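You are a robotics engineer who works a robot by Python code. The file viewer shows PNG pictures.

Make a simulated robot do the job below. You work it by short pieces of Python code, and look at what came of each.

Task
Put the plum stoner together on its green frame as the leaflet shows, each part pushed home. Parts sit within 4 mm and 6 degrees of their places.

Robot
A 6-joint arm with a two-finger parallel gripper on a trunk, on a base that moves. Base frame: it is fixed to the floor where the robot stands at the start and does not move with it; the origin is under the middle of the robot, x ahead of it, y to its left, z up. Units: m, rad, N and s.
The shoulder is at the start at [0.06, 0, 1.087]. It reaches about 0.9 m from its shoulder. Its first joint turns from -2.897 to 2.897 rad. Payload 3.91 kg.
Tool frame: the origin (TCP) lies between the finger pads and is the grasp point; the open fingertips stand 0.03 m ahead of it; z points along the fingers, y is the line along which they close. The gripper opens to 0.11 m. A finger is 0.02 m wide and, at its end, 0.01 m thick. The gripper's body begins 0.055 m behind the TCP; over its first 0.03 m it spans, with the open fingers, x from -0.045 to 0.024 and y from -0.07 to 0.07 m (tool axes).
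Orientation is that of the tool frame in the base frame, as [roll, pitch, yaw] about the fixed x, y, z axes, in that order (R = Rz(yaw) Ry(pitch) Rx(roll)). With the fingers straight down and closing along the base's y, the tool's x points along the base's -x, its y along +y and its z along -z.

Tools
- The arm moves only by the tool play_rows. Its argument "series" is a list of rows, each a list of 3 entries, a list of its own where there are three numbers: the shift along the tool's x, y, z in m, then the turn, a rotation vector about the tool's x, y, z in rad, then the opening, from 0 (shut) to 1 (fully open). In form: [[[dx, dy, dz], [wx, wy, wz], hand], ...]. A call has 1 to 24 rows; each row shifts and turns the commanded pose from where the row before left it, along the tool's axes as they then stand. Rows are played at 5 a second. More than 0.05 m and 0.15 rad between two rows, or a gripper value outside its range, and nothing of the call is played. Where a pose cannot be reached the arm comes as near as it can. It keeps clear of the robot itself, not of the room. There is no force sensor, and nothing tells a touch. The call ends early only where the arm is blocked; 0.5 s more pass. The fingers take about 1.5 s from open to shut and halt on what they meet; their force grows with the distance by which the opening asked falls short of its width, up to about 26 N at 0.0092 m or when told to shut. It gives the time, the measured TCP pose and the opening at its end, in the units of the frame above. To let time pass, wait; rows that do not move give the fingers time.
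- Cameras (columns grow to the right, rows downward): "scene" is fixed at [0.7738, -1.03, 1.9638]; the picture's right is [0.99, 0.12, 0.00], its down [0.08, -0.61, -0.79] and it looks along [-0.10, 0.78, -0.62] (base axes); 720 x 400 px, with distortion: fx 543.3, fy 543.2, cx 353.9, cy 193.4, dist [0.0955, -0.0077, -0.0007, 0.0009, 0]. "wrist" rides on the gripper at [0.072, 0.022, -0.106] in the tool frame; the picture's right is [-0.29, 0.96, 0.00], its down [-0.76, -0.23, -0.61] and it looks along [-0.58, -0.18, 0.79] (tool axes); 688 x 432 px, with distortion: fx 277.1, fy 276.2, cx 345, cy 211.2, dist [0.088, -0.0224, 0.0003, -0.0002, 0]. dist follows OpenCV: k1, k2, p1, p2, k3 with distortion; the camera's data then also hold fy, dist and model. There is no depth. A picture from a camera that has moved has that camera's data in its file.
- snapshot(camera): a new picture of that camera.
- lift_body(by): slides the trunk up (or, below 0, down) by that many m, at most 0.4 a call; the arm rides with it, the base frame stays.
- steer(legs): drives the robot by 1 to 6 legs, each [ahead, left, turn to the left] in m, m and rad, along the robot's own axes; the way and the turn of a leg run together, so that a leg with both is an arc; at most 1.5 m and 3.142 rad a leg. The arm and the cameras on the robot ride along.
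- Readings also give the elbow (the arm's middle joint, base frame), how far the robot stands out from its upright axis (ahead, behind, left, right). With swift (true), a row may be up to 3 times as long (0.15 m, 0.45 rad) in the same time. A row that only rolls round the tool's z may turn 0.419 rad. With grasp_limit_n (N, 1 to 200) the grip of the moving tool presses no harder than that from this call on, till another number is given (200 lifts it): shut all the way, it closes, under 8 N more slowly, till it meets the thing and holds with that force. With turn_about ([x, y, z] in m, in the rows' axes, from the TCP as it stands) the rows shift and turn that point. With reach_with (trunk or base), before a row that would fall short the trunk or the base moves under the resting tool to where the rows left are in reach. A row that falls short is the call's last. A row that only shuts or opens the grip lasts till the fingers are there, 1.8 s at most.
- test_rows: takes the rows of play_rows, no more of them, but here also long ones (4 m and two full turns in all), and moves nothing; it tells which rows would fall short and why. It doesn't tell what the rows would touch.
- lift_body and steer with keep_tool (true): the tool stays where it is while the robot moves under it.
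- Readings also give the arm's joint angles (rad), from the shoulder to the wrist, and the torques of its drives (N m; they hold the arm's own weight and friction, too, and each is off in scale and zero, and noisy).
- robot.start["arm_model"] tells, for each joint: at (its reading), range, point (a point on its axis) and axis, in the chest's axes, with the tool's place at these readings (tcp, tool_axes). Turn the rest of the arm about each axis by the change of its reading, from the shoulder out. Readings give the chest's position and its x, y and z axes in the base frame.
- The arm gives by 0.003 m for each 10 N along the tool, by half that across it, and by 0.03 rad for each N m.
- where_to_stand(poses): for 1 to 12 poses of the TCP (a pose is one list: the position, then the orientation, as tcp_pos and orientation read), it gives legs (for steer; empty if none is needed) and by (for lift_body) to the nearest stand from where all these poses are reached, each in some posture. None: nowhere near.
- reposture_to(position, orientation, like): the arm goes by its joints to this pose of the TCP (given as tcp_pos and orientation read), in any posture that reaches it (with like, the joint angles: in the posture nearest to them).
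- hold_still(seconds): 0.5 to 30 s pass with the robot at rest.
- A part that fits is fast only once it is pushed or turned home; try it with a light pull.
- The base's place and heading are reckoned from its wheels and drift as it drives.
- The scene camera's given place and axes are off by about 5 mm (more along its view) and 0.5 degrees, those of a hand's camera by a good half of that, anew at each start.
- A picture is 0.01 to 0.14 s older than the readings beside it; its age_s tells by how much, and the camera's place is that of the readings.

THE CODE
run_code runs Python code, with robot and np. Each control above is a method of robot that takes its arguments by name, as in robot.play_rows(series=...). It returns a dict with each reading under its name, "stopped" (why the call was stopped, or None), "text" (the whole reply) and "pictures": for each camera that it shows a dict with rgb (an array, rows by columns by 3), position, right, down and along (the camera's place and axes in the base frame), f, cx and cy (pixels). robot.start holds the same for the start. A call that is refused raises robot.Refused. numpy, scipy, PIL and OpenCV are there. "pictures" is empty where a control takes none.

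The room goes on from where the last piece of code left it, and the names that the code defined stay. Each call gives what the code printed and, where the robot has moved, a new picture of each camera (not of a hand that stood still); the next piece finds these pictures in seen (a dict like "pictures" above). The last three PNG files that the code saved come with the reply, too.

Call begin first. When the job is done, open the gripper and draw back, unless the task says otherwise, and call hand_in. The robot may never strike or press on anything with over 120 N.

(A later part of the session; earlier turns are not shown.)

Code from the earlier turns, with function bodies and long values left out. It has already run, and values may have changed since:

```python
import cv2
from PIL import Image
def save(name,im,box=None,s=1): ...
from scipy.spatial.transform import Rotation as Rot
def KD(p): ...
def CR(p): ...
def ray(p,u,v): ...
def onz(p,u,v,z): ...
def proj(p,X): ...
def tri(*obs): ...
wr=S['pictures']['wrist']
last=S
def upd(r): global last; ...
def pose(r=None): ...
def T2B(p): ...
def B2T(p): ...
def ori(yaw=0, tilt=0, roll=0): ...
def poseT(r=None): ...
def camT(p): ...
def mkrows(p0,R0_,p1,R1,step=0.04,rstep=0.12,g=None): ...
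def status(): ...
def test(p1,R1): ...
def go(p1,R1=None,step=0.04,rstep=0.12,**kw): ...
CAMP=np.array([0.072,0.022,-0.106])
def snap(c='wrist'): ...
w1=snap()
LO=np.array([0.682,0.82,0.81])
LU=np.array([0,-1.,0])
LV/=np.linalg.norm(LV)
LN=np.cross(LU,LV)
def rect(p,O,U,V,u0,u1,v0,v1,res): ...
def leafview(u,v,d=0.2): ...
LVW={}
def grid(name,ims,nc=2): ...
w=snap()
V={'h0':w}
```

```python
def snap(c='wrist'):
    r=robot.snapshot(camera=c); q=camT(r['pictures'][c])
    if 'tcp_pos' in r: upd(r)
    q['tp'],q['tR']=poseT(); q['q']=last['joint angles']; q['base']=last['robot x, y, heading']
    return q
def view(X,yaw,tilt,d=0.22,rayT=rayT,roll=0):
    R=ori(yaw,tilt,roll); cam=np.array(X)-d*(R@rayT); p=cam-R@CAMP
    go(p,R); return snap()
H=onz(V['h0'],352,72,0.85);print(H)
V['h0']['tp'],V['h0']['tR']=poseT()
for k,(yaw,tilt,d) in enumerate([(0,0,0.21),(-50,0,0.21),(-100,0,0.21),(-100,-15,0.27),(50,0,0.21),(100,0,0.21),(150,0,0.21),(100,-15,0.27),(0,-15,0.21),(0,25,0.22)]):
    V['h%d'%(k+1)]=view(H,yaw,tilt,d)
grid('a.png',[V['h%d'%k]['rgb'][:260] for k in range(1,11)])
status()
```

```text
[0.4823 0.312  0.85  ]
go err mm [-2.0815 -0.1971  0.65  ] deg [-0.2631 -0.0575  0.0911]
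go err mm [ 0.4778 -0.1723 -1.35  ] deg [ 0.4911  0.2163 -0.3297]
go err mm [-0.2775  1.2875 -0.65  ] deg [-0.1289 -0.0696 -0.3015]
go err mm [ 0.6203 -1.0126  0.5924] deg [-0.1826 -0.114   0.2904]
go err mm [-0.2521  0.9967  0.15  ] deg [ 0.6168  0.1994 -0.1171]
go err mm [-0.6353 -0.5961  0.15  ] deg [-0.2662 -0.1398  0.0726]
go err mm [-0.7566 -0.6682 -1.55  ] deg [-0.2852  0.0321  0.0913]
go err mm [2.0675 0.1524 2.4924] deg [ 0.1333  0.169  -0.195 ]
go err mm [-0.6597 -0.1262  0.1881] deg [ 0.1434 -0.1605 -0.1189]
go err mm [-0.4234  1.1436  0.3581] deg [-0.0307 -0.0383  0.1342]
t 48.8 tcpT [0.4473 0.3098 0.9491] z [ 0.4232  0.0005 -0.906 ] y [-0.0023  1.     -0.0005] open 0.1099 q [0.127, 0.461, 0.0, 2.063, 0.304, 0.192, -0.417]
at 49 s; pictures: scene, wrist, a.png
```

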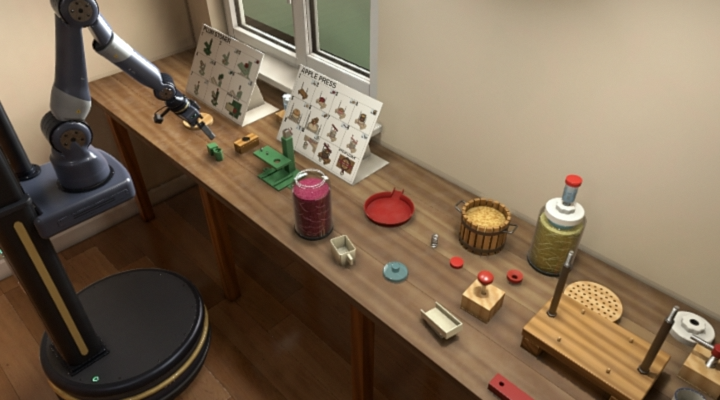

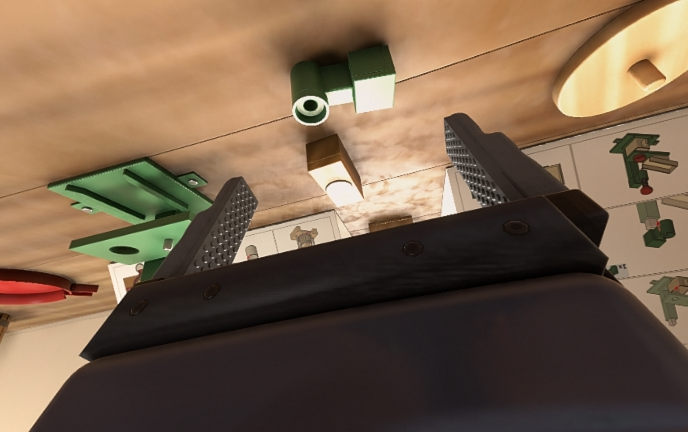

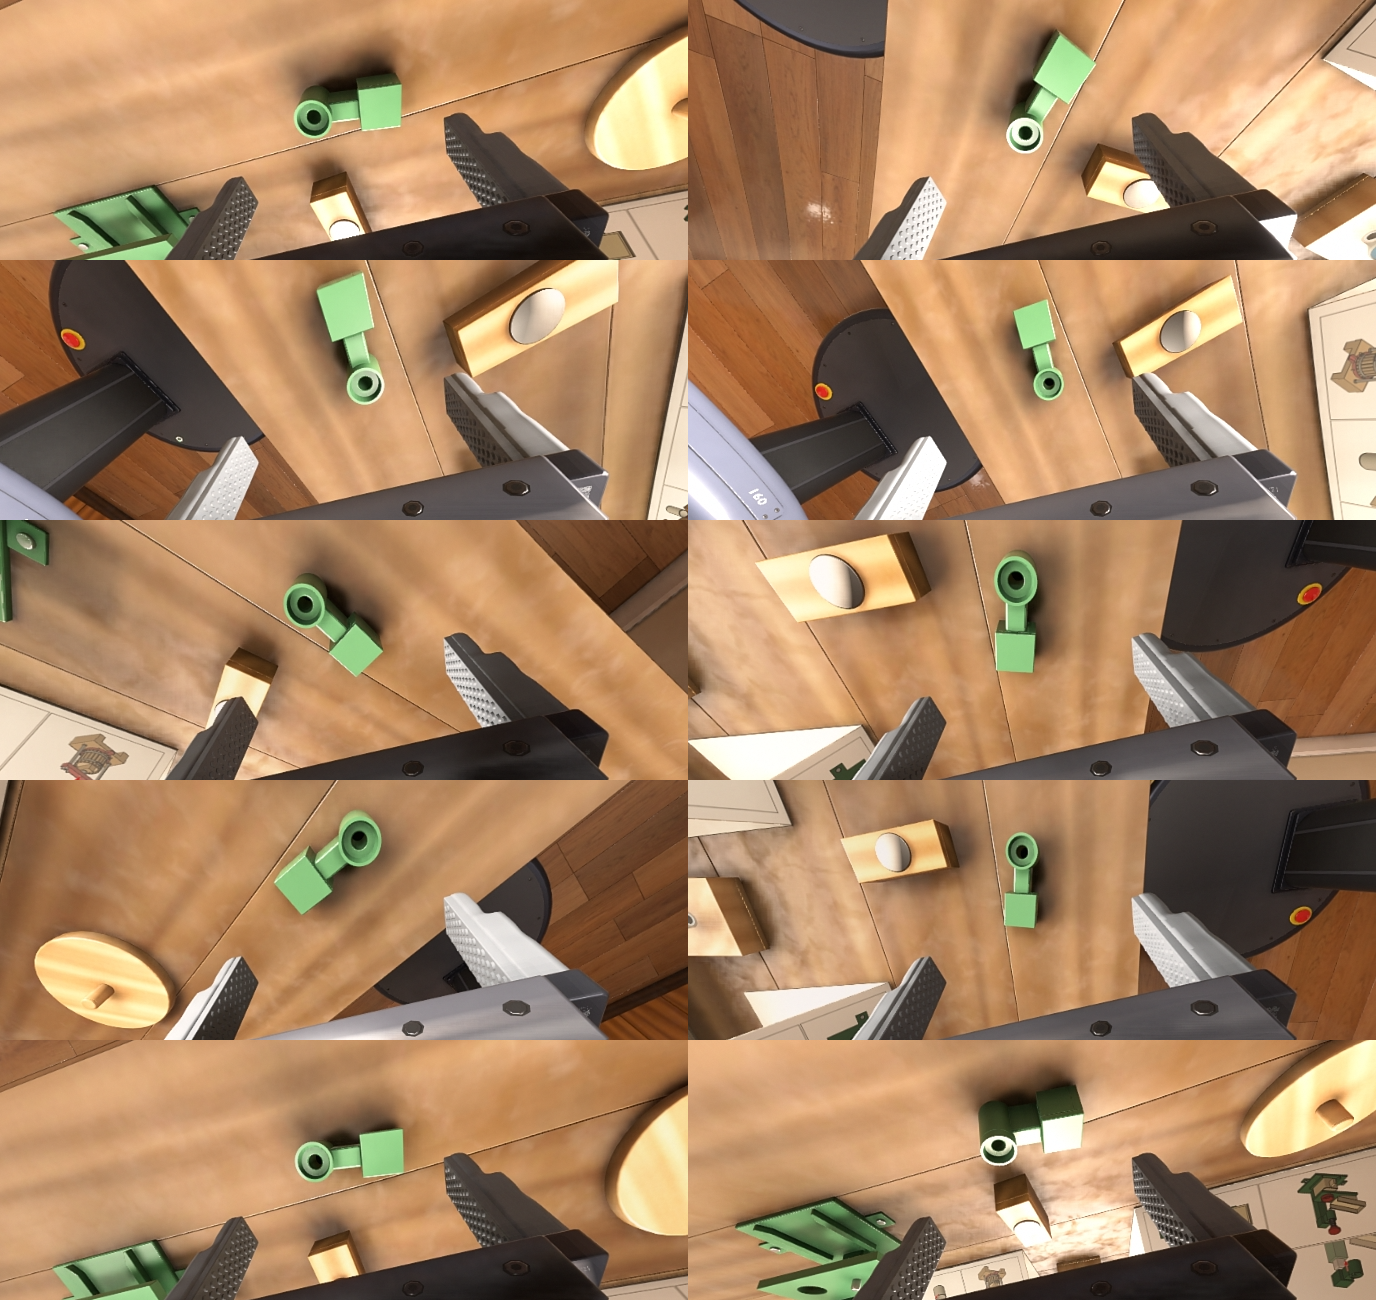

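```python
g={0:(326,80),1:(314,117),2:(337,132),3:(366,122),4:(361,122),5:(305,83),6:(328,59),7:(359,59),8:(334,71),9:(315,121),10:(310,105)}
def blob(p,u,v,r=9,dark=True):
    im=cv2.cvtColor(p['rgb'],cv2.COLOR_RGB2GRAY).astype(float)
    s=6
    c=cv2.resize(im[v-r:v+r+1,u-r:u+r+1],None,fx=s,fy=s,interpolation=cv2.INTER_CUBIC)
    m=c.shape[0]//2;lo=c[m-12:m+12,m-12:m+12].min();hi=np.median(c)
    b=(c<lo+0.4*(hi-lo)).astype(np.uint8)
    n,lab,st,ce=cv2.connectedComponentsWithStats(b);k=lab[m,m]
    return (ce[k]+0.5)/s-0.5+[u-r,v-r],st[k,4]/s/s
hole={k:blob(V['h%d'%k],*g[k]) for k in g};print(hole)
X,e=tri(*[(V['h%d'%k],*hole[k][0]) for k in g]);print(X,e*1000)
for k in range(0,11):
    p=V['h%d'%k];print(p['tR'].T@(p['position']-p['tp']),p['tR'].T@p['along'],p['tR'].T@p['right'],p['base'])
ex=np.array([0,-1.,0]);ey=np.array([1.,0,0])
def top(p,c,z,hw=0.05,res=0.00025,hh=None):
    hh=hh or hw
    return rect(p,np.array([c[0],c[1],z]),ex,ey,-hw,hw,-hh,hh,res)
grid('a.png',[top(V['h%d'%k],(0.485,0.315),0.848,0.055,0.00025,0.035) for k in range(11)],3)
```

```text
{0: (array([325.6235,  80.6621]), np.float64(102.3888888888889)), 1: (array([313.4671, 116.6961]), np.float64(144.08333333333334)), 2: (array([337.0277, 132.5344]), np.float64(138.61111111111111)), 3: (array([365.0637, 122.7188]), np.float64(141.41666666666666)), 4: (array([361.1761, 122.7823]), np.float64(76.19444444444444)), 5: (array([304.0768,  83.2402]), np.float64(148.52777777777777)), 6: (array([328.6121,  55.9821]), np.float64(74.5)), 7: (array([357.8398,  55.7811]), np.float64(79.97222222222221)), 8: (array([333.5575,  71.5152]), np.float64(114.02777777777777)), 9: (array([315.0939, 121.5591]), np.float64(146.69444444444443)), 10: (array([309.9874, 105.0723]), np.float64(116.1111111111111))}
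[0.4896 0.2838 0.8226] [2.1375 0.8453 3.679  2.9467 6.8708 2.5242 3.4481 4.1902 3.5621 3.7632 3.2348]
Traceback (most recent call last):
  File "code12", line 14, in <module>
    p=V['h%d'%k];print(p['tR'].T@(p['position']-p['tp']),p['tR'].T@p['along'],p['tR'].T@p['right'],p['base'])
                                                                                                   ~^^^^^^^^
KeyError: 'base'
at 49 s; pictures: none, as the robot has not moved
```

```python
for k in range(0,11):
    p=V['h%d'%k];print(p['tR'].T@(p['position']-p['tp']),p['tR'].T@p['along'],p['tR'].T@p['right'],p.get('base'))
ex=np.array([0,-1.,0]);ey=np.array([1.,0,0])
def top(p,c,z,hw=0.05,res=0.00025,hh=None):
    hh=hh or hw
    return rect(p,np.array([c[0],c[1],z]),ex,ey,-hw,hw,-hh,hh,res)
grid('a.png',[top(V['h%d'%k],(0.485,0.315),0.84,0.055,0.00025,0.035) for k in range(11)],3)
```

```text
[ 0.0736  0.0226 -0.1071] [-0.5834 -0.177   0.7926] [-0.2919  0.9565 -0.0014] None
[ 0.0712  0.023  -0.1067] [-0.5814 -0.1758  0.7944] [-0.2919  0.9564 -0.002 ] [-0.2749, 0.2076, 0.908]
[ 0.0729  0.0207 -0.1068] [-0.5824 -0.1763  0.7936] [-0.2906  0.9569 -0.0007] [-0.2749, 0.2076, 0.908]
[ 0.072   0.0232 -0.1071] [-0.5815 -0.1746  0.7946] [-0.2866  0.958   0.0007] [-0.2749, 0.2076, 0.908]
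[ 0.0728  0.0214 -0.1077] [-0.5815 -0.1771  0.7941] [-0.289   0.9573  0.002 ] [-0.2749, 0.2076, 0.908]
[ 0.0737  0.0216 -0.1061] [-0.5804 -0.1784  0.7946] [-0.2902  0.9569  0.0029] [-0.2749, 0.2076, 0.908]
[ 0.0734  0.0208 -0.106 ] [-0.5809 -0.1771  0.7945] [-0.2883  0.9576  0.0026] [-0.2749, 0.2076, 0.908]
[ 0.0726  0.0218 -0.1081] [-0.5802 -0.175   0.7955] [-0.2904  0.9569 -0.0012] [-0.2749, 0.2076, 0.908]
[ 0.072   0.0238 -0.1061] [-0.5812 -0.1761  0.7944] [-0.2892  0.9573  0.0007] [-0.2749, 0.2076, 0.908]
[ 0.0727  0.0213 -0.1074] [-0.5828 -0.1768  0.7932] [-0.2912  0.9567 -0.0006] [-0.2749, 0.2076, 0.908]
[ 0.0721  0.0222 -0.1066] [-0.5824 -0.1725  0.7944] [-0.2867  0.958  -0.0021] [-0.2749, 0.2076, 0.908]
at 49 s; pictures: a.png
```

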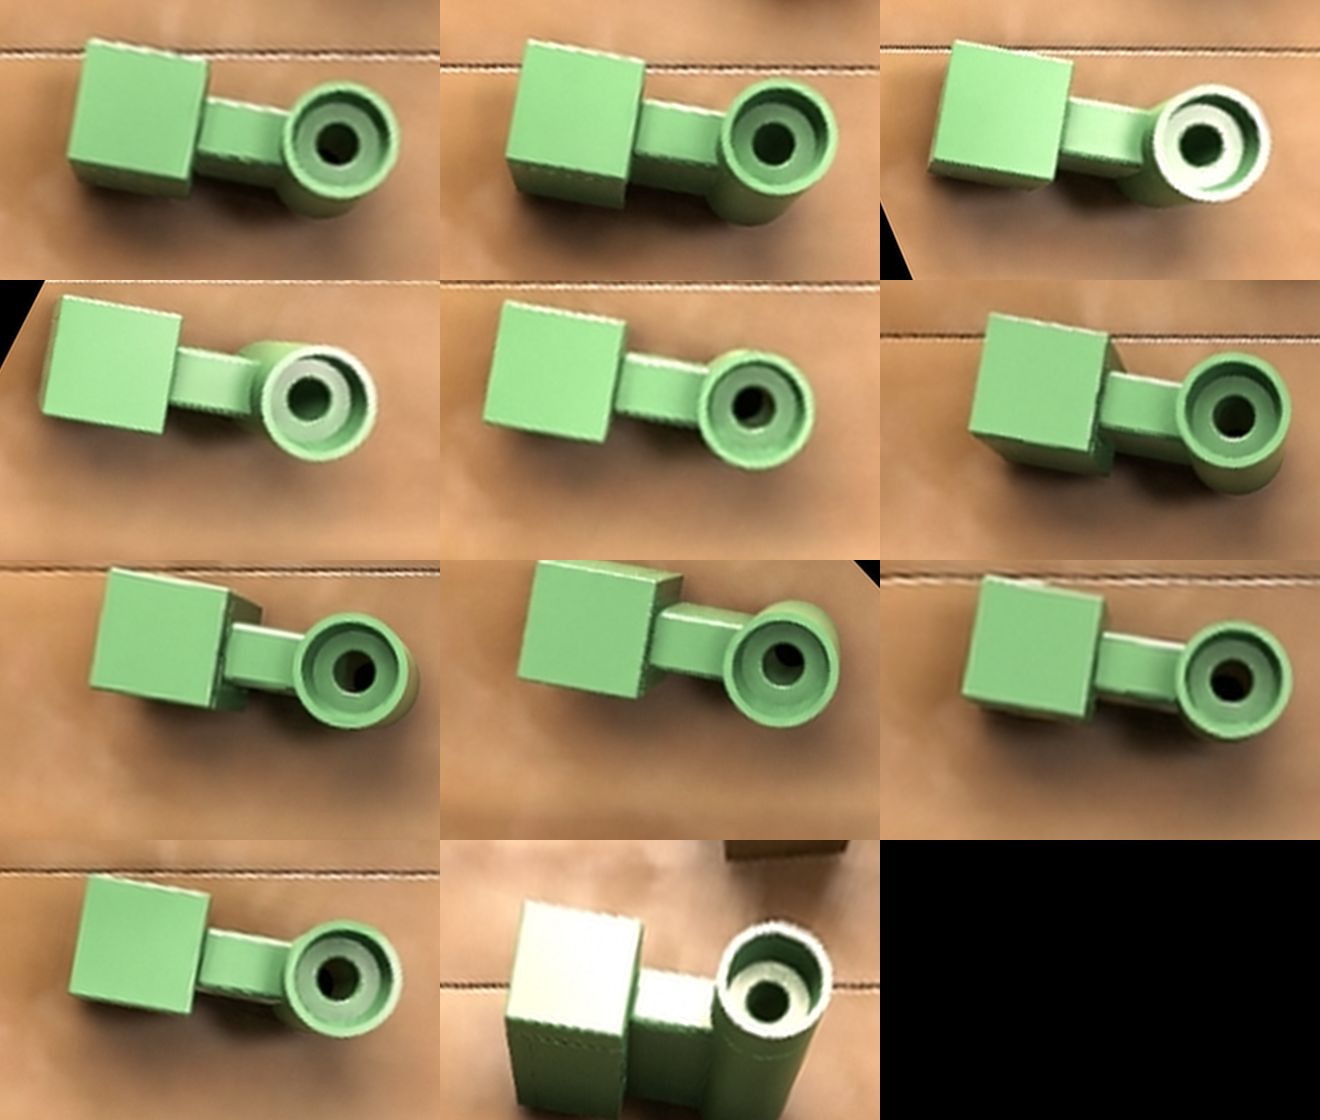

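```python
from scipy.optimize import least_squares
pk={0:[(88,40),(209,59),(191,177),(69,158),(342,139)],1:[(88,40),(205,60),(188,178),(66,159),(339,138)],2:[(75,41),(193,60),(174,178),(53,160),(332,143)],
3:[(62,15),(182,35),(163,154),(43,134),(320,122)],4:[(65,21),(186,41),(164,162),(44,141),(316,130)],5:[(110,33),(229,52),(211,170),(91,151),(353,130)],
6:[(110,9),(228,28),(209,147),(91,127),(351,111)],7:[None,(216,17),(197,137),(78,117),(341,111)],8:[(104,16),(225,37),(203,158),(82,137),(355,120)],
9:[(89,35),(210,55),(191,174),(70,154),(343,139)],10:[(85,61),(203,80),(186,196),(66,177),(335,140)]}
def untop(px,c,z,hw,hh,res=0.00025):
    return np.array([c[0]+hh-px[1]*res,c[1]+hw-px[0]*res,z])
OBS=[]
for k,l in pk.items():
    for j,px in enumerate(l):
        if px: OBS.append(('h%d'%k,j,proj(V['h%d'%k],untop(px,(0.485,0.315),0.84,0.055,0.035))))
CN=np.array([0.0726,0.022,-0.1069])
Rn=np.mean([V['h%d'%k]['tR'].T@CR(V['h%d'%k]) for k in range(11)],0);U_,_,Vt=np.linalg.svd(Rn);Rn=U_@Vt;print(Rn)
def corr(p,x,mode='cam'):
    q=dict(p)
    if mode=='cam': C=CR(p);o=p['position']
    else: C=p['tR']@Rn;o=p['tp']+p['tR']@CN
    q['position']=o+C@x[:3];C=C@Rot.from_rotvec(x[3:6]).as_matrix()
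    q['right'],q['down'],q['along']=C.T
    return q
for mode in('cam','tool'):
    def res(x):
        P=x[6:].reshape(-1,3)
        return np.concatenate([proj(corr(V[k],x,mode),P[j])-uv for k,j,uv in OBS]+[x[:3]/0.003*0.3,x[3:6]/0.005*0.3])
    x0=np.r_[np.zeros(6),np.concatenate([untop(px,(0.485,0.315),0.84,0.055,0.035) for px in pk[0]])]
    s=least_squares(res,x0,x_scale=0.001);print(mode,s.x[:6],np.sqrt(np.mean(s.fun**2)));print(s.x[6:].reshape(-1,3))
    print(np.sqrt(np.diag(np.linalg.inv(s.jac.T@s.jac)))[:9]*0.5)
```

```text
[[-0.2896 -0.7602 -0.5816]
 [ 0.9571 -0.23   -0.1761]
 [ 0.0001 -0.6077  0.7942]]
cam [ 0.0029  0.0038 -0.0043 -0.0073  0.004  -0.0137] 0.8432799747689342
[[0.5166 0.3509 0.8333]
 [0.5118 0.3193 0.8336]
 [0.4803 0.3239 0.834 ]
 [0.4851 0.3558 0.8333]
 [0.4895 0.2854 0.8416]]
[0.0005 0.0006 0.0018 0.0021 0.0034 0.005  0.0004 0.0004 0.0006]
tool [ 0.0017  0.0056 -0.0084 -0.0059 -0.0003  0.0102] 0.5962104840769749
[[0.5179 0.3513 0.8335]
 [0.5123 0.3191 0.8334]
 [0.4804 0.3245 0.8338]
 [0.486  0.3569 0.8332]
 [0.4888 0.2851 0.8414]]
[0.0005 0.0007 0.0018 0.0021 0.0034 0.0049 0.0004 0.0004 0.0006]
at 49 s; pictures: none, as the robot has not moved
```

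```python
def avgcam(p):
    C1=CR(p);o1=p['position']
    if 'tR' not in p: return C1,o1
    C2=p['tR']@Rn;o2=p['tp']+p['tR']@CN
    U_,_,Vt=np.linalg.svd(0.4*C1+0.6*C2);return U_@Vt,0.4*o1+0.6*o2
def mkcam(p,C,o):
    q=dict(p);q['position']=o;q['right'],q['down'],q['along']=C.T;return q
mask=np.zeros((432,688),np.uint8);cv2.fillPoly(mask,[np.array([(0,0),(687,0),(687,260),(615,205),(570,180),(500,122),(455,105),(436,115),(440,165),(465,205),(240,255),(266,200),(240,168),(222,175),(140,275),(70,350),(0,400)])],255)
sift=cv2.SIFT_create(contrastThreshold=0.02)
LV_={('L%d'%k):LVW[k][0] for k in LVW};LV_['L0']=w1
feat={}
for k,p in LV_.items():
    ri=rect(p,LO,LU,LV,-0.005,0.41,-0.005,0.30,0.0005)
    mp=dict(p);mp['rgb']=np.dstack([mask]*3);rm=rect(mp,LO,LU,LV,-0.005,0.41,-0.005,0.30,0.0005)[...,0]
    rm=cv2.erode((rm>250).astype(np.uint8)*255,np.ones((21,21)))
    feat[k]=(cv2.cvtColor(ri,cv2.COLOR_RGB2GRAY),rm)
# track corner patches between rectified views
pts=[]
for k,(gi,rm) in feat.items():
    c=cv2.goodFeaturesToTrack(cv2.GaussianBlur(gi,(0,0),1.5),25,0.1,30,mask=rm,blockSize=9)
    for x,y in c[:,0].astype(int):
        if min(x,y)<40 or x>gi.shape[1]-41 or y>gi.shape[0]-41: continue
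        if all(np.hypot(x-a,y-b)>30 for _,a,b in pts): pts.append((k,x,y))
OBS2=[];P2=[]
for k,x,y in pts:
    t=feat[k][0][y-14:y+15,x-14:x+15];l=[]
    for k2,(gi,rm) in feat.items():
        if not rm[y,x]: continue
        m=cv2.matchTemplate(gi[y-34:y+35,x-34:x+35],t,cv2.TM_CCOEFF_NORMED);j,i=np.unravel_index(m.argmax(),m.shape)
        if m.max()<0.88 or i in(0,40) or j in (0,40): continue
        dx=0.5*(m[j,i-1]-m[j,i+1])/(m[j,i-1]-2*m[j,i]+m[j,i+1]);dy=0.5*(m[j-1,i]-m[j+1,i])/(m[j-1,i]-2*m[j,i]+m[j+1,i])
        X=LO+LU*(-0.005+(x+i-20+dx)*0.0005)+LV*(0.30-(y+j-20+dy)*0.0005)
        l.append((k2,proj(LV_[k2],X),X))
    if len(l)>=3:
        for k2,uv,X in l: OBS2.append((k2,len(P2),uv))
        P2.append(l[0][2])
print(len(P2),len(OBS2))
def fproj(p,C,o,X):
    c=(X-o)@C;x=c[:,0]/c[:,2];y=c[:,1]/c[:,2];r2=x*x+y*y;k1,k2,p1,p2,k3=p['dist'];f=1+k1*r2+k2*r2*r2
    return np.c_[p['f']*(x*f+2*p1*x*y+p2*(r2+2*x*x))+p['cx'],p['fy']*(y*f+p1*(r2+2*y*y)+2*p2*x*y)+p['cy']]
def BA(views,obs,P0,x0=np.zeros(6),prior=(0.003,0.005),px=0.4):
    keys=sorted(set(o[0] for o in obs));base={k:avgcam(views[k]) for k in keys}
    by={k:(np.array([o[1] for o in obs if o[0]==k]),np.array([o[2] for o in obs if o[0]==k])) for k in keys}
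    nk=len(keys)
    def cams(x):
        out={}
        for i,k in enumerate(keys):
            C,o=base[k];d=x[6+6*i:12+6*i]
            out[k]=(C@Rot.from_rotvec(x[3:6]+d[3:]).as_matrix(),o+C@(x[:3]+d[:3]))
        return out
    def res(x):
        P=x[6+6*nk:].reshape(-1,3);cs=cams(x);d=x[6:6+6*nk].reshape(-1,6)
        return np.concatenate([((fproj(views[k],*cs[k],P[by[k][0]])-by[k][1])/px).ravel() for k in keys]+[(x[:3]-x0[:3])/prior[0],(x[3:6]-x0[3:])/prior[1],(d[:,:3]/0.0005).ravel(),(d[:,3:]/0.0013).ravel()])
    s=least_squares(res,np.r_[x0,np.zeros(6*nk),np.ravel(P0)],x_scale=0.001,loss='soft_l1',f_scale=2,max_nfev=30)
    cov=np.linalg.inv(s.jac.T@s.jac)
    print('mount',s.x[:6],'+-',np.sqrt(np.diag(cov))[:6],'rms',np.sqrt(np.mean(s.fun**2)))
    cs=cams(s.x)
    return s.x[:6],s.x[6+6*nk:].reshape(-1,3),{k:mkcam(views[k],*cs[k]) for k in keys},s
allV={**V,**LV_}
P0=np.vstack([s.x[6:].reshape(-1,3),P2]) if len(s.x)==21 else None
obs=OBS+[(k,j+5,uv) for k,j,uv in OBS2]
MX,P,cs,sol=BA(allV,obs,P0)
print(P[:5])
save('a.png',V['h3']['rgb'],(180,90,560,260),3.6)
```

```text
61 259
mount [ 0.0026  0.0032 -0.0002 -0.0032 -0.0013  0.0021] +- [0.0005 0.0011 0.0021 0.0021 0.0017 0.0016] rms 0.3459813673103944
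[[0.5164 0.3498 0.8341]
 [0.5113 0.3189 0.8342]
 [0.4805 0.3238 0.8345]
 [0.4856 0.3551 0.834 ]
 [0.4888 0.286  0.8419]]
at 49 s; pictures: a.png
```

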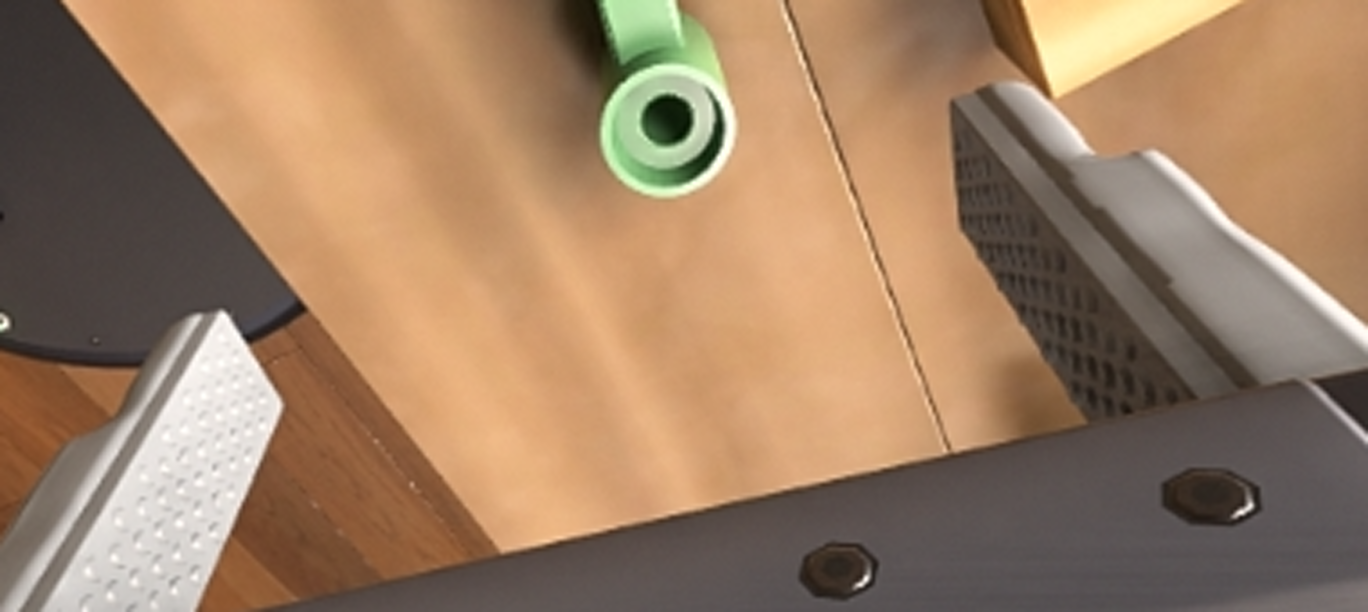

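```python
def toolcam(x=None):
    x=MX if x is None else x
    return mkcam(wr,Rn@Rot.from_rotvec(x[3:6]).as_matrix(),CN+Rn@x[:3])
tips=[((241.3,175.8),-0.055),((258.2,201.6),-0.055),((443.8,117.4),0.055),((446.6,153.5),0.055)]
for x in(np.zeros(6),MX):
    tc=toolcam(x);print(tc['position'])
    for uv,y in tips:
        o,d=ray(tc,*uv);print(o+d*(y-o[1])/d[1], o+d*(0.03-o[2])/d[2])
```

```text
[ 0.0726  0.022  -0.1069]
[ 0.0144 -0.055   0.0271] [ 0.0131 -0.0567  0.03  ]
[-0.0044 -0.055   0.028 ] [-0.0056 -0.0562  0.03  ]
[0.0124 0.055  0.0327] [0.0136 0.0544 0.03  ]
[-0.0078  0.055   0.0327] [-0.0063  0.0544  0.03  ]
[ 0.0695  0.0237 -0.109 ]
[ 0.0099 -0.055   0.0274] [ 0.0088 -0.0565  0.03  ]
[-0.0092 -0.055   0.0281] [-0.0103 -0.0561  0.03  ]
[0.0116 0.055  0.0241] [0.009  0.0564 0.03  ]
[-0.0079  0.055   0.0242] [-0.0112  0.0564  0.03  ]
at 49 s; pictures: none, as the robot has not moved
```

```python
def cc(p,x=None):
    x=MX if x is None else x
    C,o=avgcam(p);return mkcam(p,C@Rot.from_rotvec(x[3:6]).as_matrix(),o+C@x[:3])
go([0.47,0.28,1.10],ori(0,0))
go([0.52,0.06,1.10],ori(0,0))
V['f0']=snap()
go([0.50,0.06,1.08],ori(0,25))
V['f1']=snap()
grid('a.png',[cv2.resize(V[k]['rgb'][:260],None,fx=2,fy=2,interpolation=cv2.INTER_CUBIC) for k in('f0','f1')],1)
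```

```text
go err mm [ 1.2634 -0.9355 -1.    ] deg [-0.3204  0.0574 -0.0232]
go err mm [ 0.369  -0.5089 -2.1   ] deg [0.0339 0.2865 0.0339]
go err mm [-0.181  -0.1853  2.6   ] deg [ 0.2888 -0.3258 -0.2882]
at 53 s; pictures: scene, wrist, a.png
```

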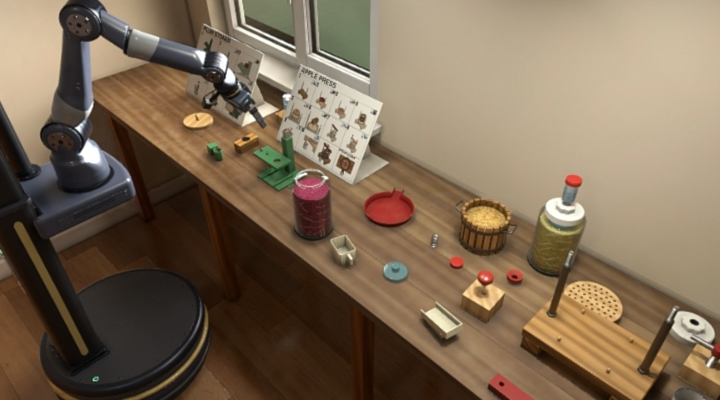

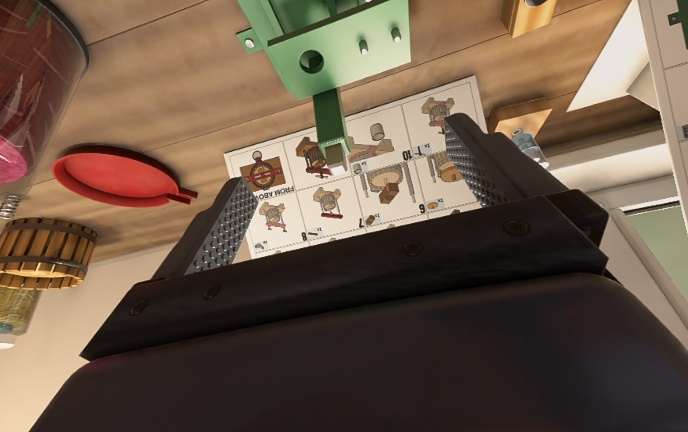

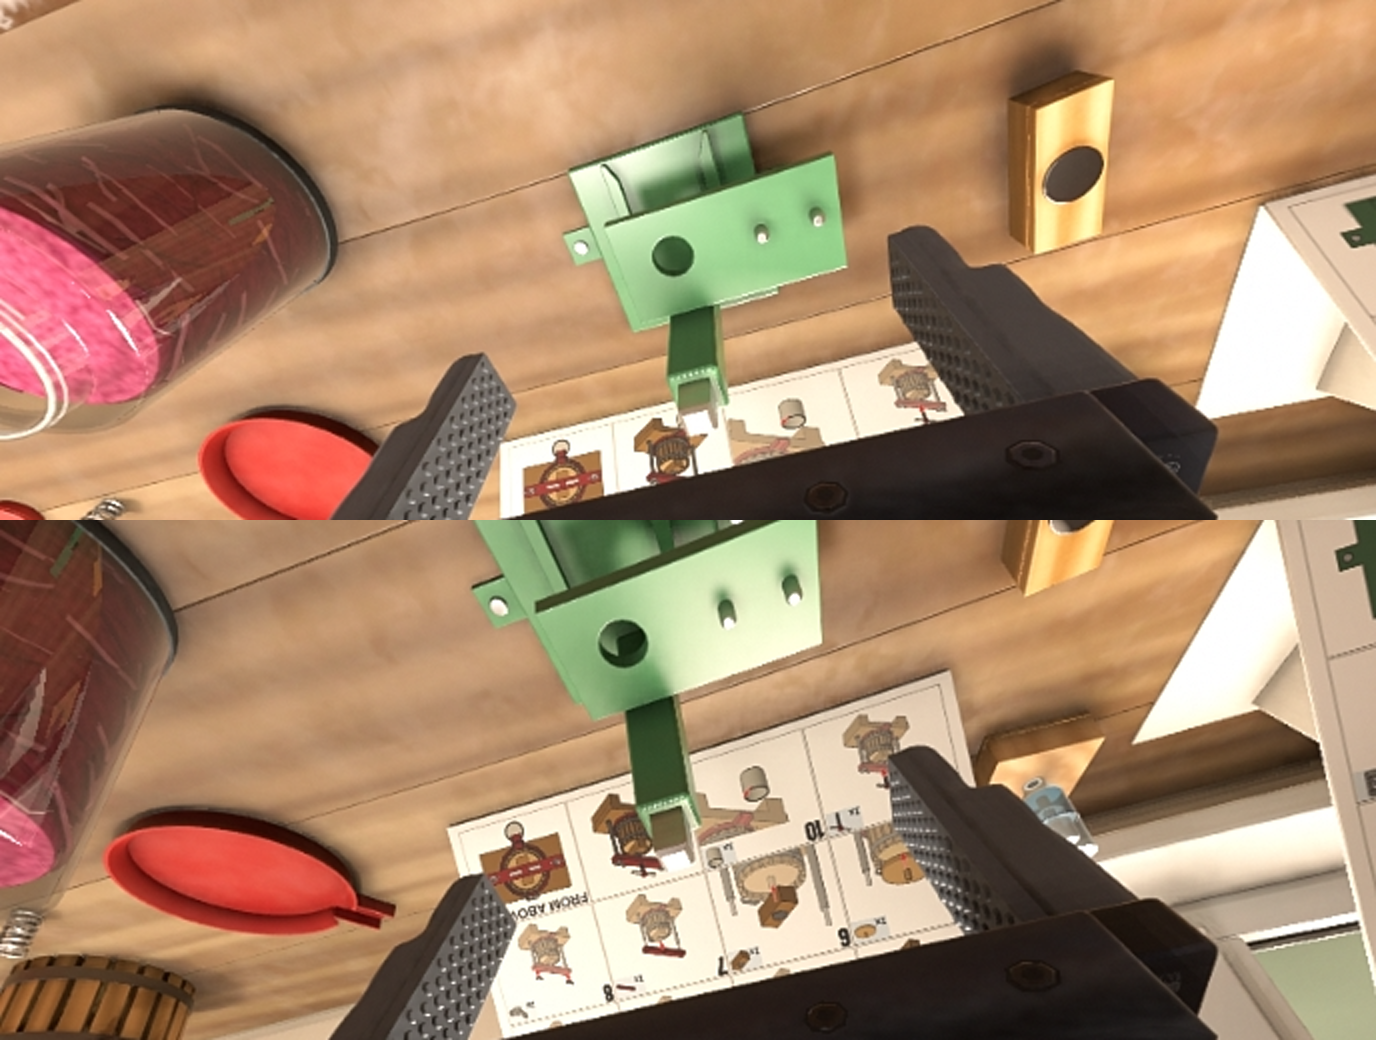

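```python
f0,f1,h0,h10=[cc(V[k]) for k in('f0','f1','h0','h10')]
print('hole',tri((f0,336.3,127.8),(f1,311.3,61.5),(h0,141,223),(h10,124,250)))
print('peg',tri((f0,350,210.5),(f1,338,170)))
print('pin1',tri((f0,381,118.5),(f1,364,50.5),(h0,179,220)))
print('pin2',tri((f0,409,109.5),(f1,397,38)))
print('screwR',tri((f0,290.5,123.5),(f1,249,43),(h10,87,209)))
print('plateFR',tri((f0,284,85),(h0,104,170),(h10,48,187)))
print('plateFL',tri((f0,372,57.5),(h0,189,147),(h10,147,158)))
print('shelfFR',tri((f0,302.5,113),(h0,97,213),(h10,69,249),(f1,268,45)))
print('jar',onz(f0,160,135,0.8),onz(f0,100,58,0.8))
```

```text
hole (array([0.5674, 0.0361, 0.876 ]), array([0.0003, 0.0007, 0.0006, 0.0006]))
peg (array([0.6175, 0.0367, 0.9797]), array([0.0008, 0.0008]))
pin1 (array([0.5686, 0.0899, 0.8867]), array([0.0006, 0.0005, 0.0003]))
pin2 (array([0.5671, 0.1217, 0.8889]), array([0.0004, 0.0004]))
screwR (array([ 0.5674, -0.0361,  0.8056]), array([0.0008, 0.0009, 0.0002]))
plateFR (array([ 0.518 , -0.0218,  0.8066]), array([0.0008, 0.0002, 0.0006]))
plateFL (array([0.5201, 0.0967, 0.8042]), array([0.0008, 0.0008, 0.0008]))
shelfFR (array([0.5399, 0.0036, 0.8762]), array([0.0007, 0.0013, 0.0005, 0.0012]))
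jar [ 0.532  -0.2282  0.8   ] [ 0.4295 -0.2288  0.8   ]
at 53 s; pictures: none, as the robot has not moved
```

```python
go([0.57,0.05,1.04],ori(0,-5)); V['f2']=snap()
go([0.61,0.05,1.045],ori(0,-15)); V['f3']=snap()
go([0.56,0.05,1.045],ori(-60,0)); V['f4']=snap()
go([0.585,0.04,1.045],ori(-90,0)); V['f5']=snap()
go([0.50,0.06,1.045],ori(0,0));
go([0.50,0.06,0.96],ori(0,10)); V['f6']=snap()
go([0.47,0.06,0.90],ori(0,35)); V['f7']=snap()
status()
grid('a.png',[cv2.resize(V[k]['rgb'][:260,170:520],None,fx=2,fy=2,interpolation=cv2.INTER_CUBIC) for k in('f2','f3','f4','f5','f6','f7')],2)
```

```text
go err mm [-0.7894  0.5518 -1.1   ] deg [ 0.0338 -0.0152  0.1456]
go err mm [ 0.18  -0.578  0.2  ] deg [-0.1436  0.1833  0.1299]
go err mm [-1.0952  0.753   1.1   ] deg [ 0.2094 -0.2492 -0.1947]
go err mm [ 1.1908  0.3375 -0.6   ] deg [-0.4013  0.0902  0.2978]
go err mm [-1.3827 -0.1085 -0.1   ] deg [0.3204 0.0576 0.0911]
go err mm [ 1.0629  0.6588 -1.1   ] deg [ 0.2032  0.202  -0.2171]
go err mm [-0.7888 -1.1161  0.5   ] deg [-0.122   0.1067  0.1208]
t 65.7 tcpT [0.4692 0.0589 0.9005] z [ 0.5721 -0.0005 -0.8202] y [-0.0021  1.     -0.0021] open 0.1099 q [0.771, 0.803, 0.0, 1.723, 1.241, 0.435, -1.883]
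at 66 s; pictures: scene, wrist, a.png
```

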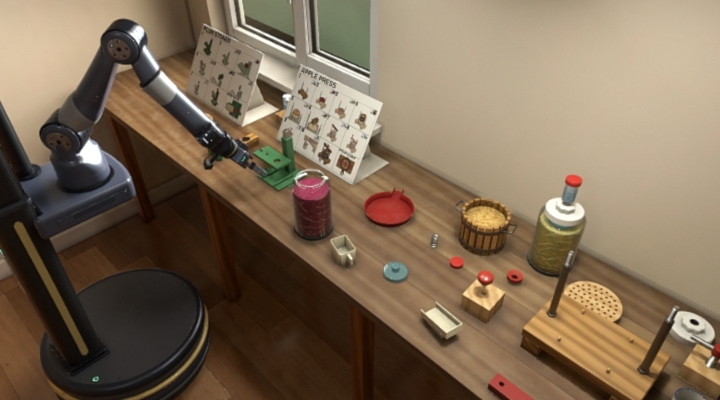

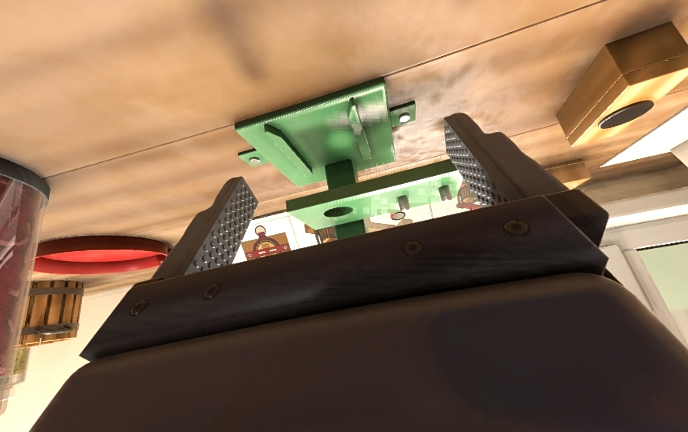

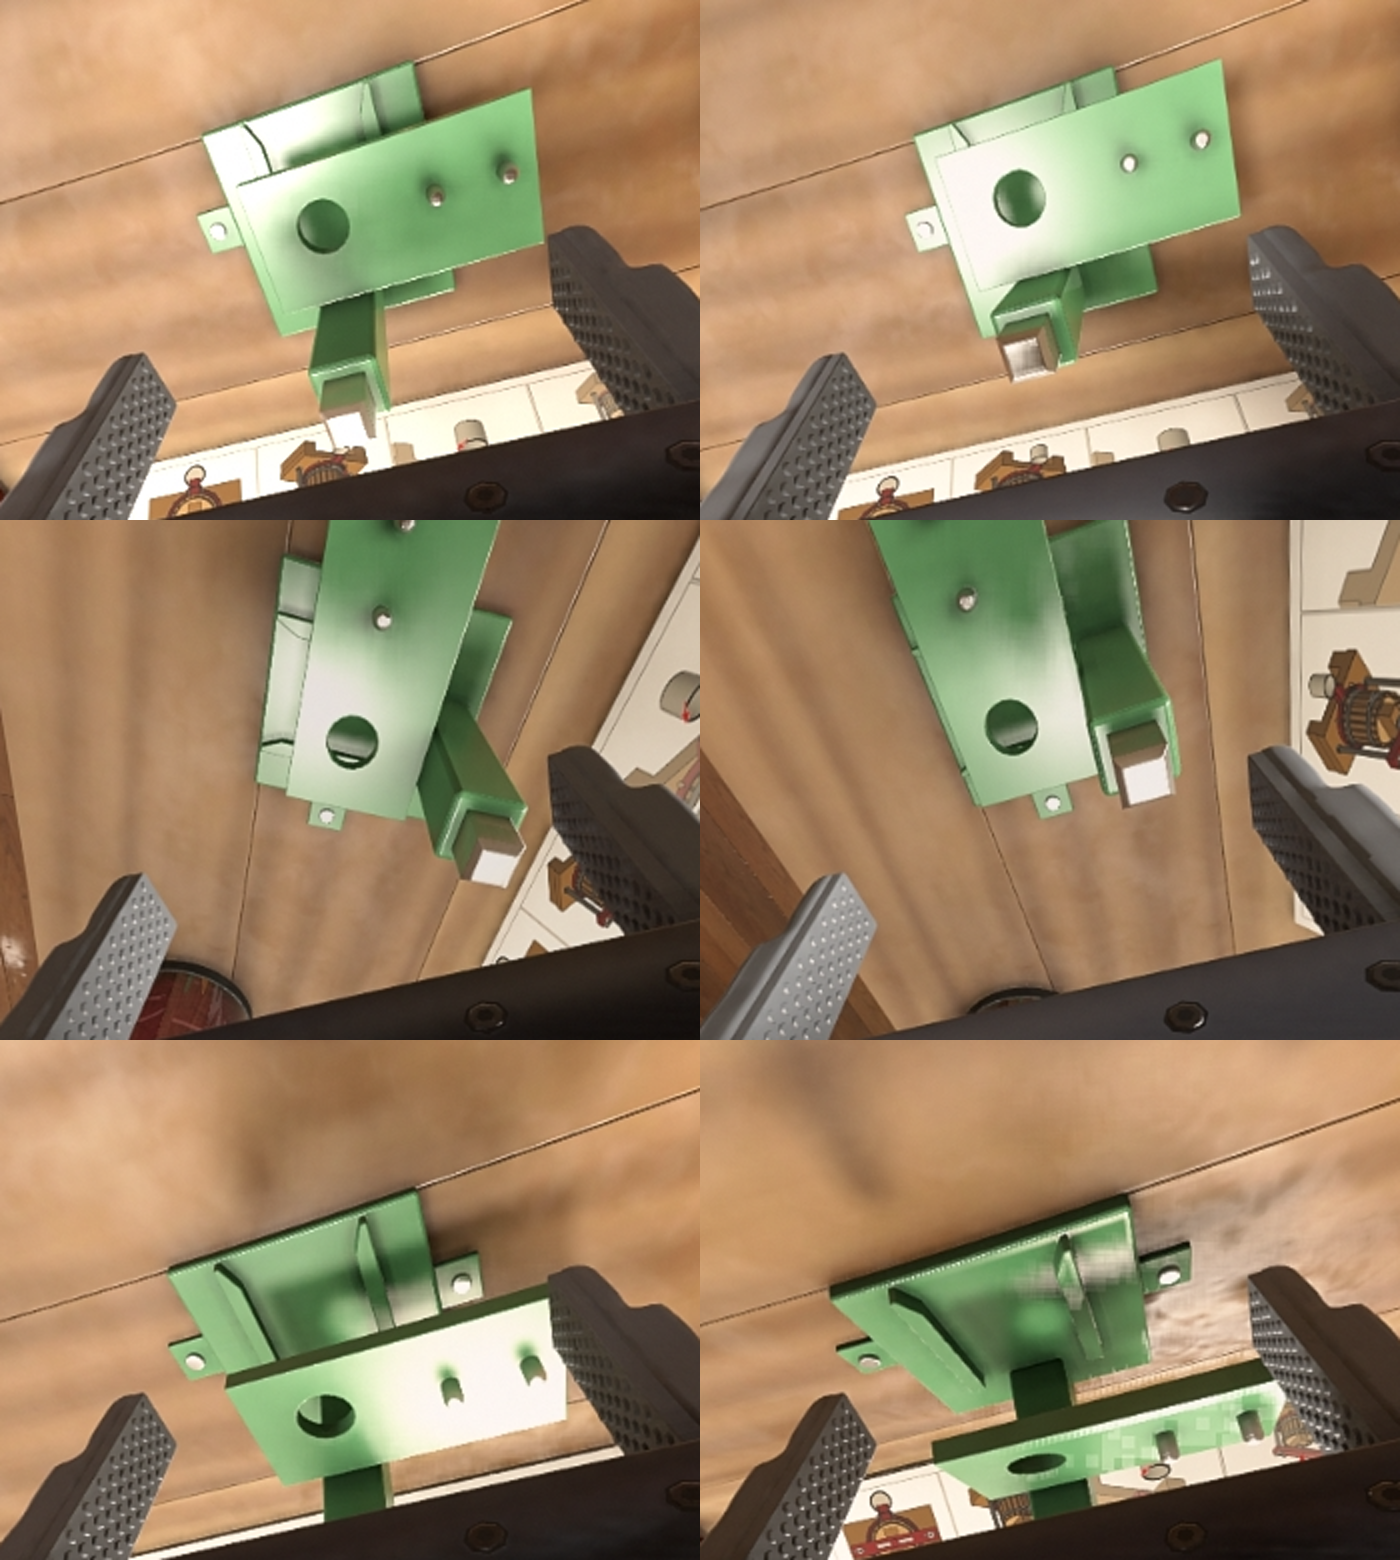

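```python
def boxedges(b):
    x0,x1,y0,y1,z0,z1=b;E=[]
    for z in(z0,z1):
        E+=[((x0,y0,z),(x1,y0,z)),((x0,y1,z),(x1,y1,z)),((x0,y0,z),(x0,y1,z)),((x1,y0,z),(x1,y1,z))]
    for x in(x0,x1):
        for y in(y0,y1):E.append(((x,y,z0),(x,y,z1)))
    return E
def segpts(E,n=8):
    t=(np.arange(n)+0.5)/n*0.84+0.08;P=[];T=[]
    for a,b in E:
        a=np.array(a,float);b=np.array(b,float);P.append(a+t[:,None]*(b-a));T.append(np.tile((b-a)/np.linalg.norm(b-a),(n,1)))
    return np.vstack(P),np.vstack(T)
def circpts(c,r,n=20):
    t=np.arange(n)*2*np.pi/n
    return np.array(c)+r*np.c_[np.cos(t),np.sin(t),0*t],np.c_[-np.sin(t),np.cos(t),0*t]
def cat(*L): return np.vstack([l[0] for l in L]),np.vstack([l[1] for l in L])
def occluded(o,P,boxes,eps=0.0006):
    d=P-o;occ=np.zeros(len(P),bool)
    for b in boxes:
        lo=np.array(b[0::2])+eps;hi=np.array(b[1::2])-eps
        with np.errstate(divide='ignore',invalid='ignore'):
            t1=(lo-o)/d;t2=(hi-o)/d
        tn=np.minimum(t1,t2).max(1);tf=np.maximum(t1,t2).min(1)
        occ|=(tn<tf)&(tn<1)&(tf>0)
    return occ
FP=dict(px0=-0.049,px1=0.074,pw=0.0595,pz=0.007,sx0=-0.0275,sx1=0.037,sy0=-0.033,sy1=0.0987,sz0=0.068,sz1=0.077,cx=0.052,cw=0.016,cz=0.158,gw=0.009,gz=0.177,hr=0.012)
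def framemodel(f):
    plate=(f['px0'],f['px1'],-f['pw'],f['pw'],0,f['pz']);shelf=(f['sx0'],f['sx1'],f['sy0'],f['sy1'],f['sz0'],f['sz1'])
    col=(f['cx']-f['cw'],f['cx']+f['cw'],-f['cw'],f['cw'],f['pz'],f['cz']);peg=(f['cx']-f['gw'],f['cx']+f['gw'],-f['gw'],f['gw'],f['cz'],f['gz'])
    P,T=cat(segpts(boxedges(plate)[:8],10),segpts(boxedges(shelf)[:8],10),segpts(boxedges(col)[4:8],4),segpts(boxedges(col)[8:],10),segpts(boxedges(peg)[8:],4),circpts((0,0,f['sz1']),f['hr'],24))
    return P,T,[plate,shelf,col,peg]
def pose4(x): return Rot.from_euler('z',x[3]).as_matrix(),np.array(x[:3])
def draw(p,P,box=None,s=4,col=(255,0,0),im=None):
    uv=fproj(p,CR(p),p['position'],P)
    if box is None:
        c=(uv.min(0)+uv.max(0))/2;h=(uv.max(0)-uv.min(0))/2+12
        box=(int(max(0,c[0]-h[0])),int(max(0,c[1]-h[1])),int(min(p['rgb'].shape[1],c[0]+h[0])),int(min(p['rgb'].shape[0],c[1]+h[1])))
    if im is None: im=cv2.resize(np.ascontiguousarray(p['rgb'][box[1]:box[3],box[0]:box[2]]),None,fx=s,fy=s,interpolation=cv2.INTER_CUBIC)
    for u,v in uv:
        cv2.circle(im,(int(round(((u-box[0]+0.5)*s-0.5)*16)),int(round(((v-box[1]+0.5)*s-0.5)*16))),20,col,-1,cv2.LINE_AA,4)
    return im
def visible(p,P,boxes,R,t,msk=None):
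    msk=mask if msk is None else msk
    o=R.T@(p['position']-t);ok=~occluded(o,P,boxes)
    W=P@R.T+t;uv=fproj(p,CR(p),p['position'],W);ui=np.round(uv).astype(int)
    ins=(ui[:,0]>4)&(ui[:,0]<683)&(ui[:,1]>4)&(ui[:,1]<427)&(((W-p['position'])@p['along'])>0.02)
    ok&=ins;ok[ins]&=msk[ui[ins,1],ui[ins,0]]>0
    return ok
FX=np.array([0.5674,0.0365,0.799,0.0])
def showframe(p,FX,s=3,box=None):
    P,T,B=framemodel(FP);R,t=pose4(FX);ok=visible(p,P,B,R,t)
    return draw(p,P[ok]@R.T+t,box,s)
grid('a.png',[showframe(cc(V[k]),FX,2.6) for k in('f2','f3','f4','f5','f6','f7')],3)
```

```text
at 66 s; pictures: a.png
```

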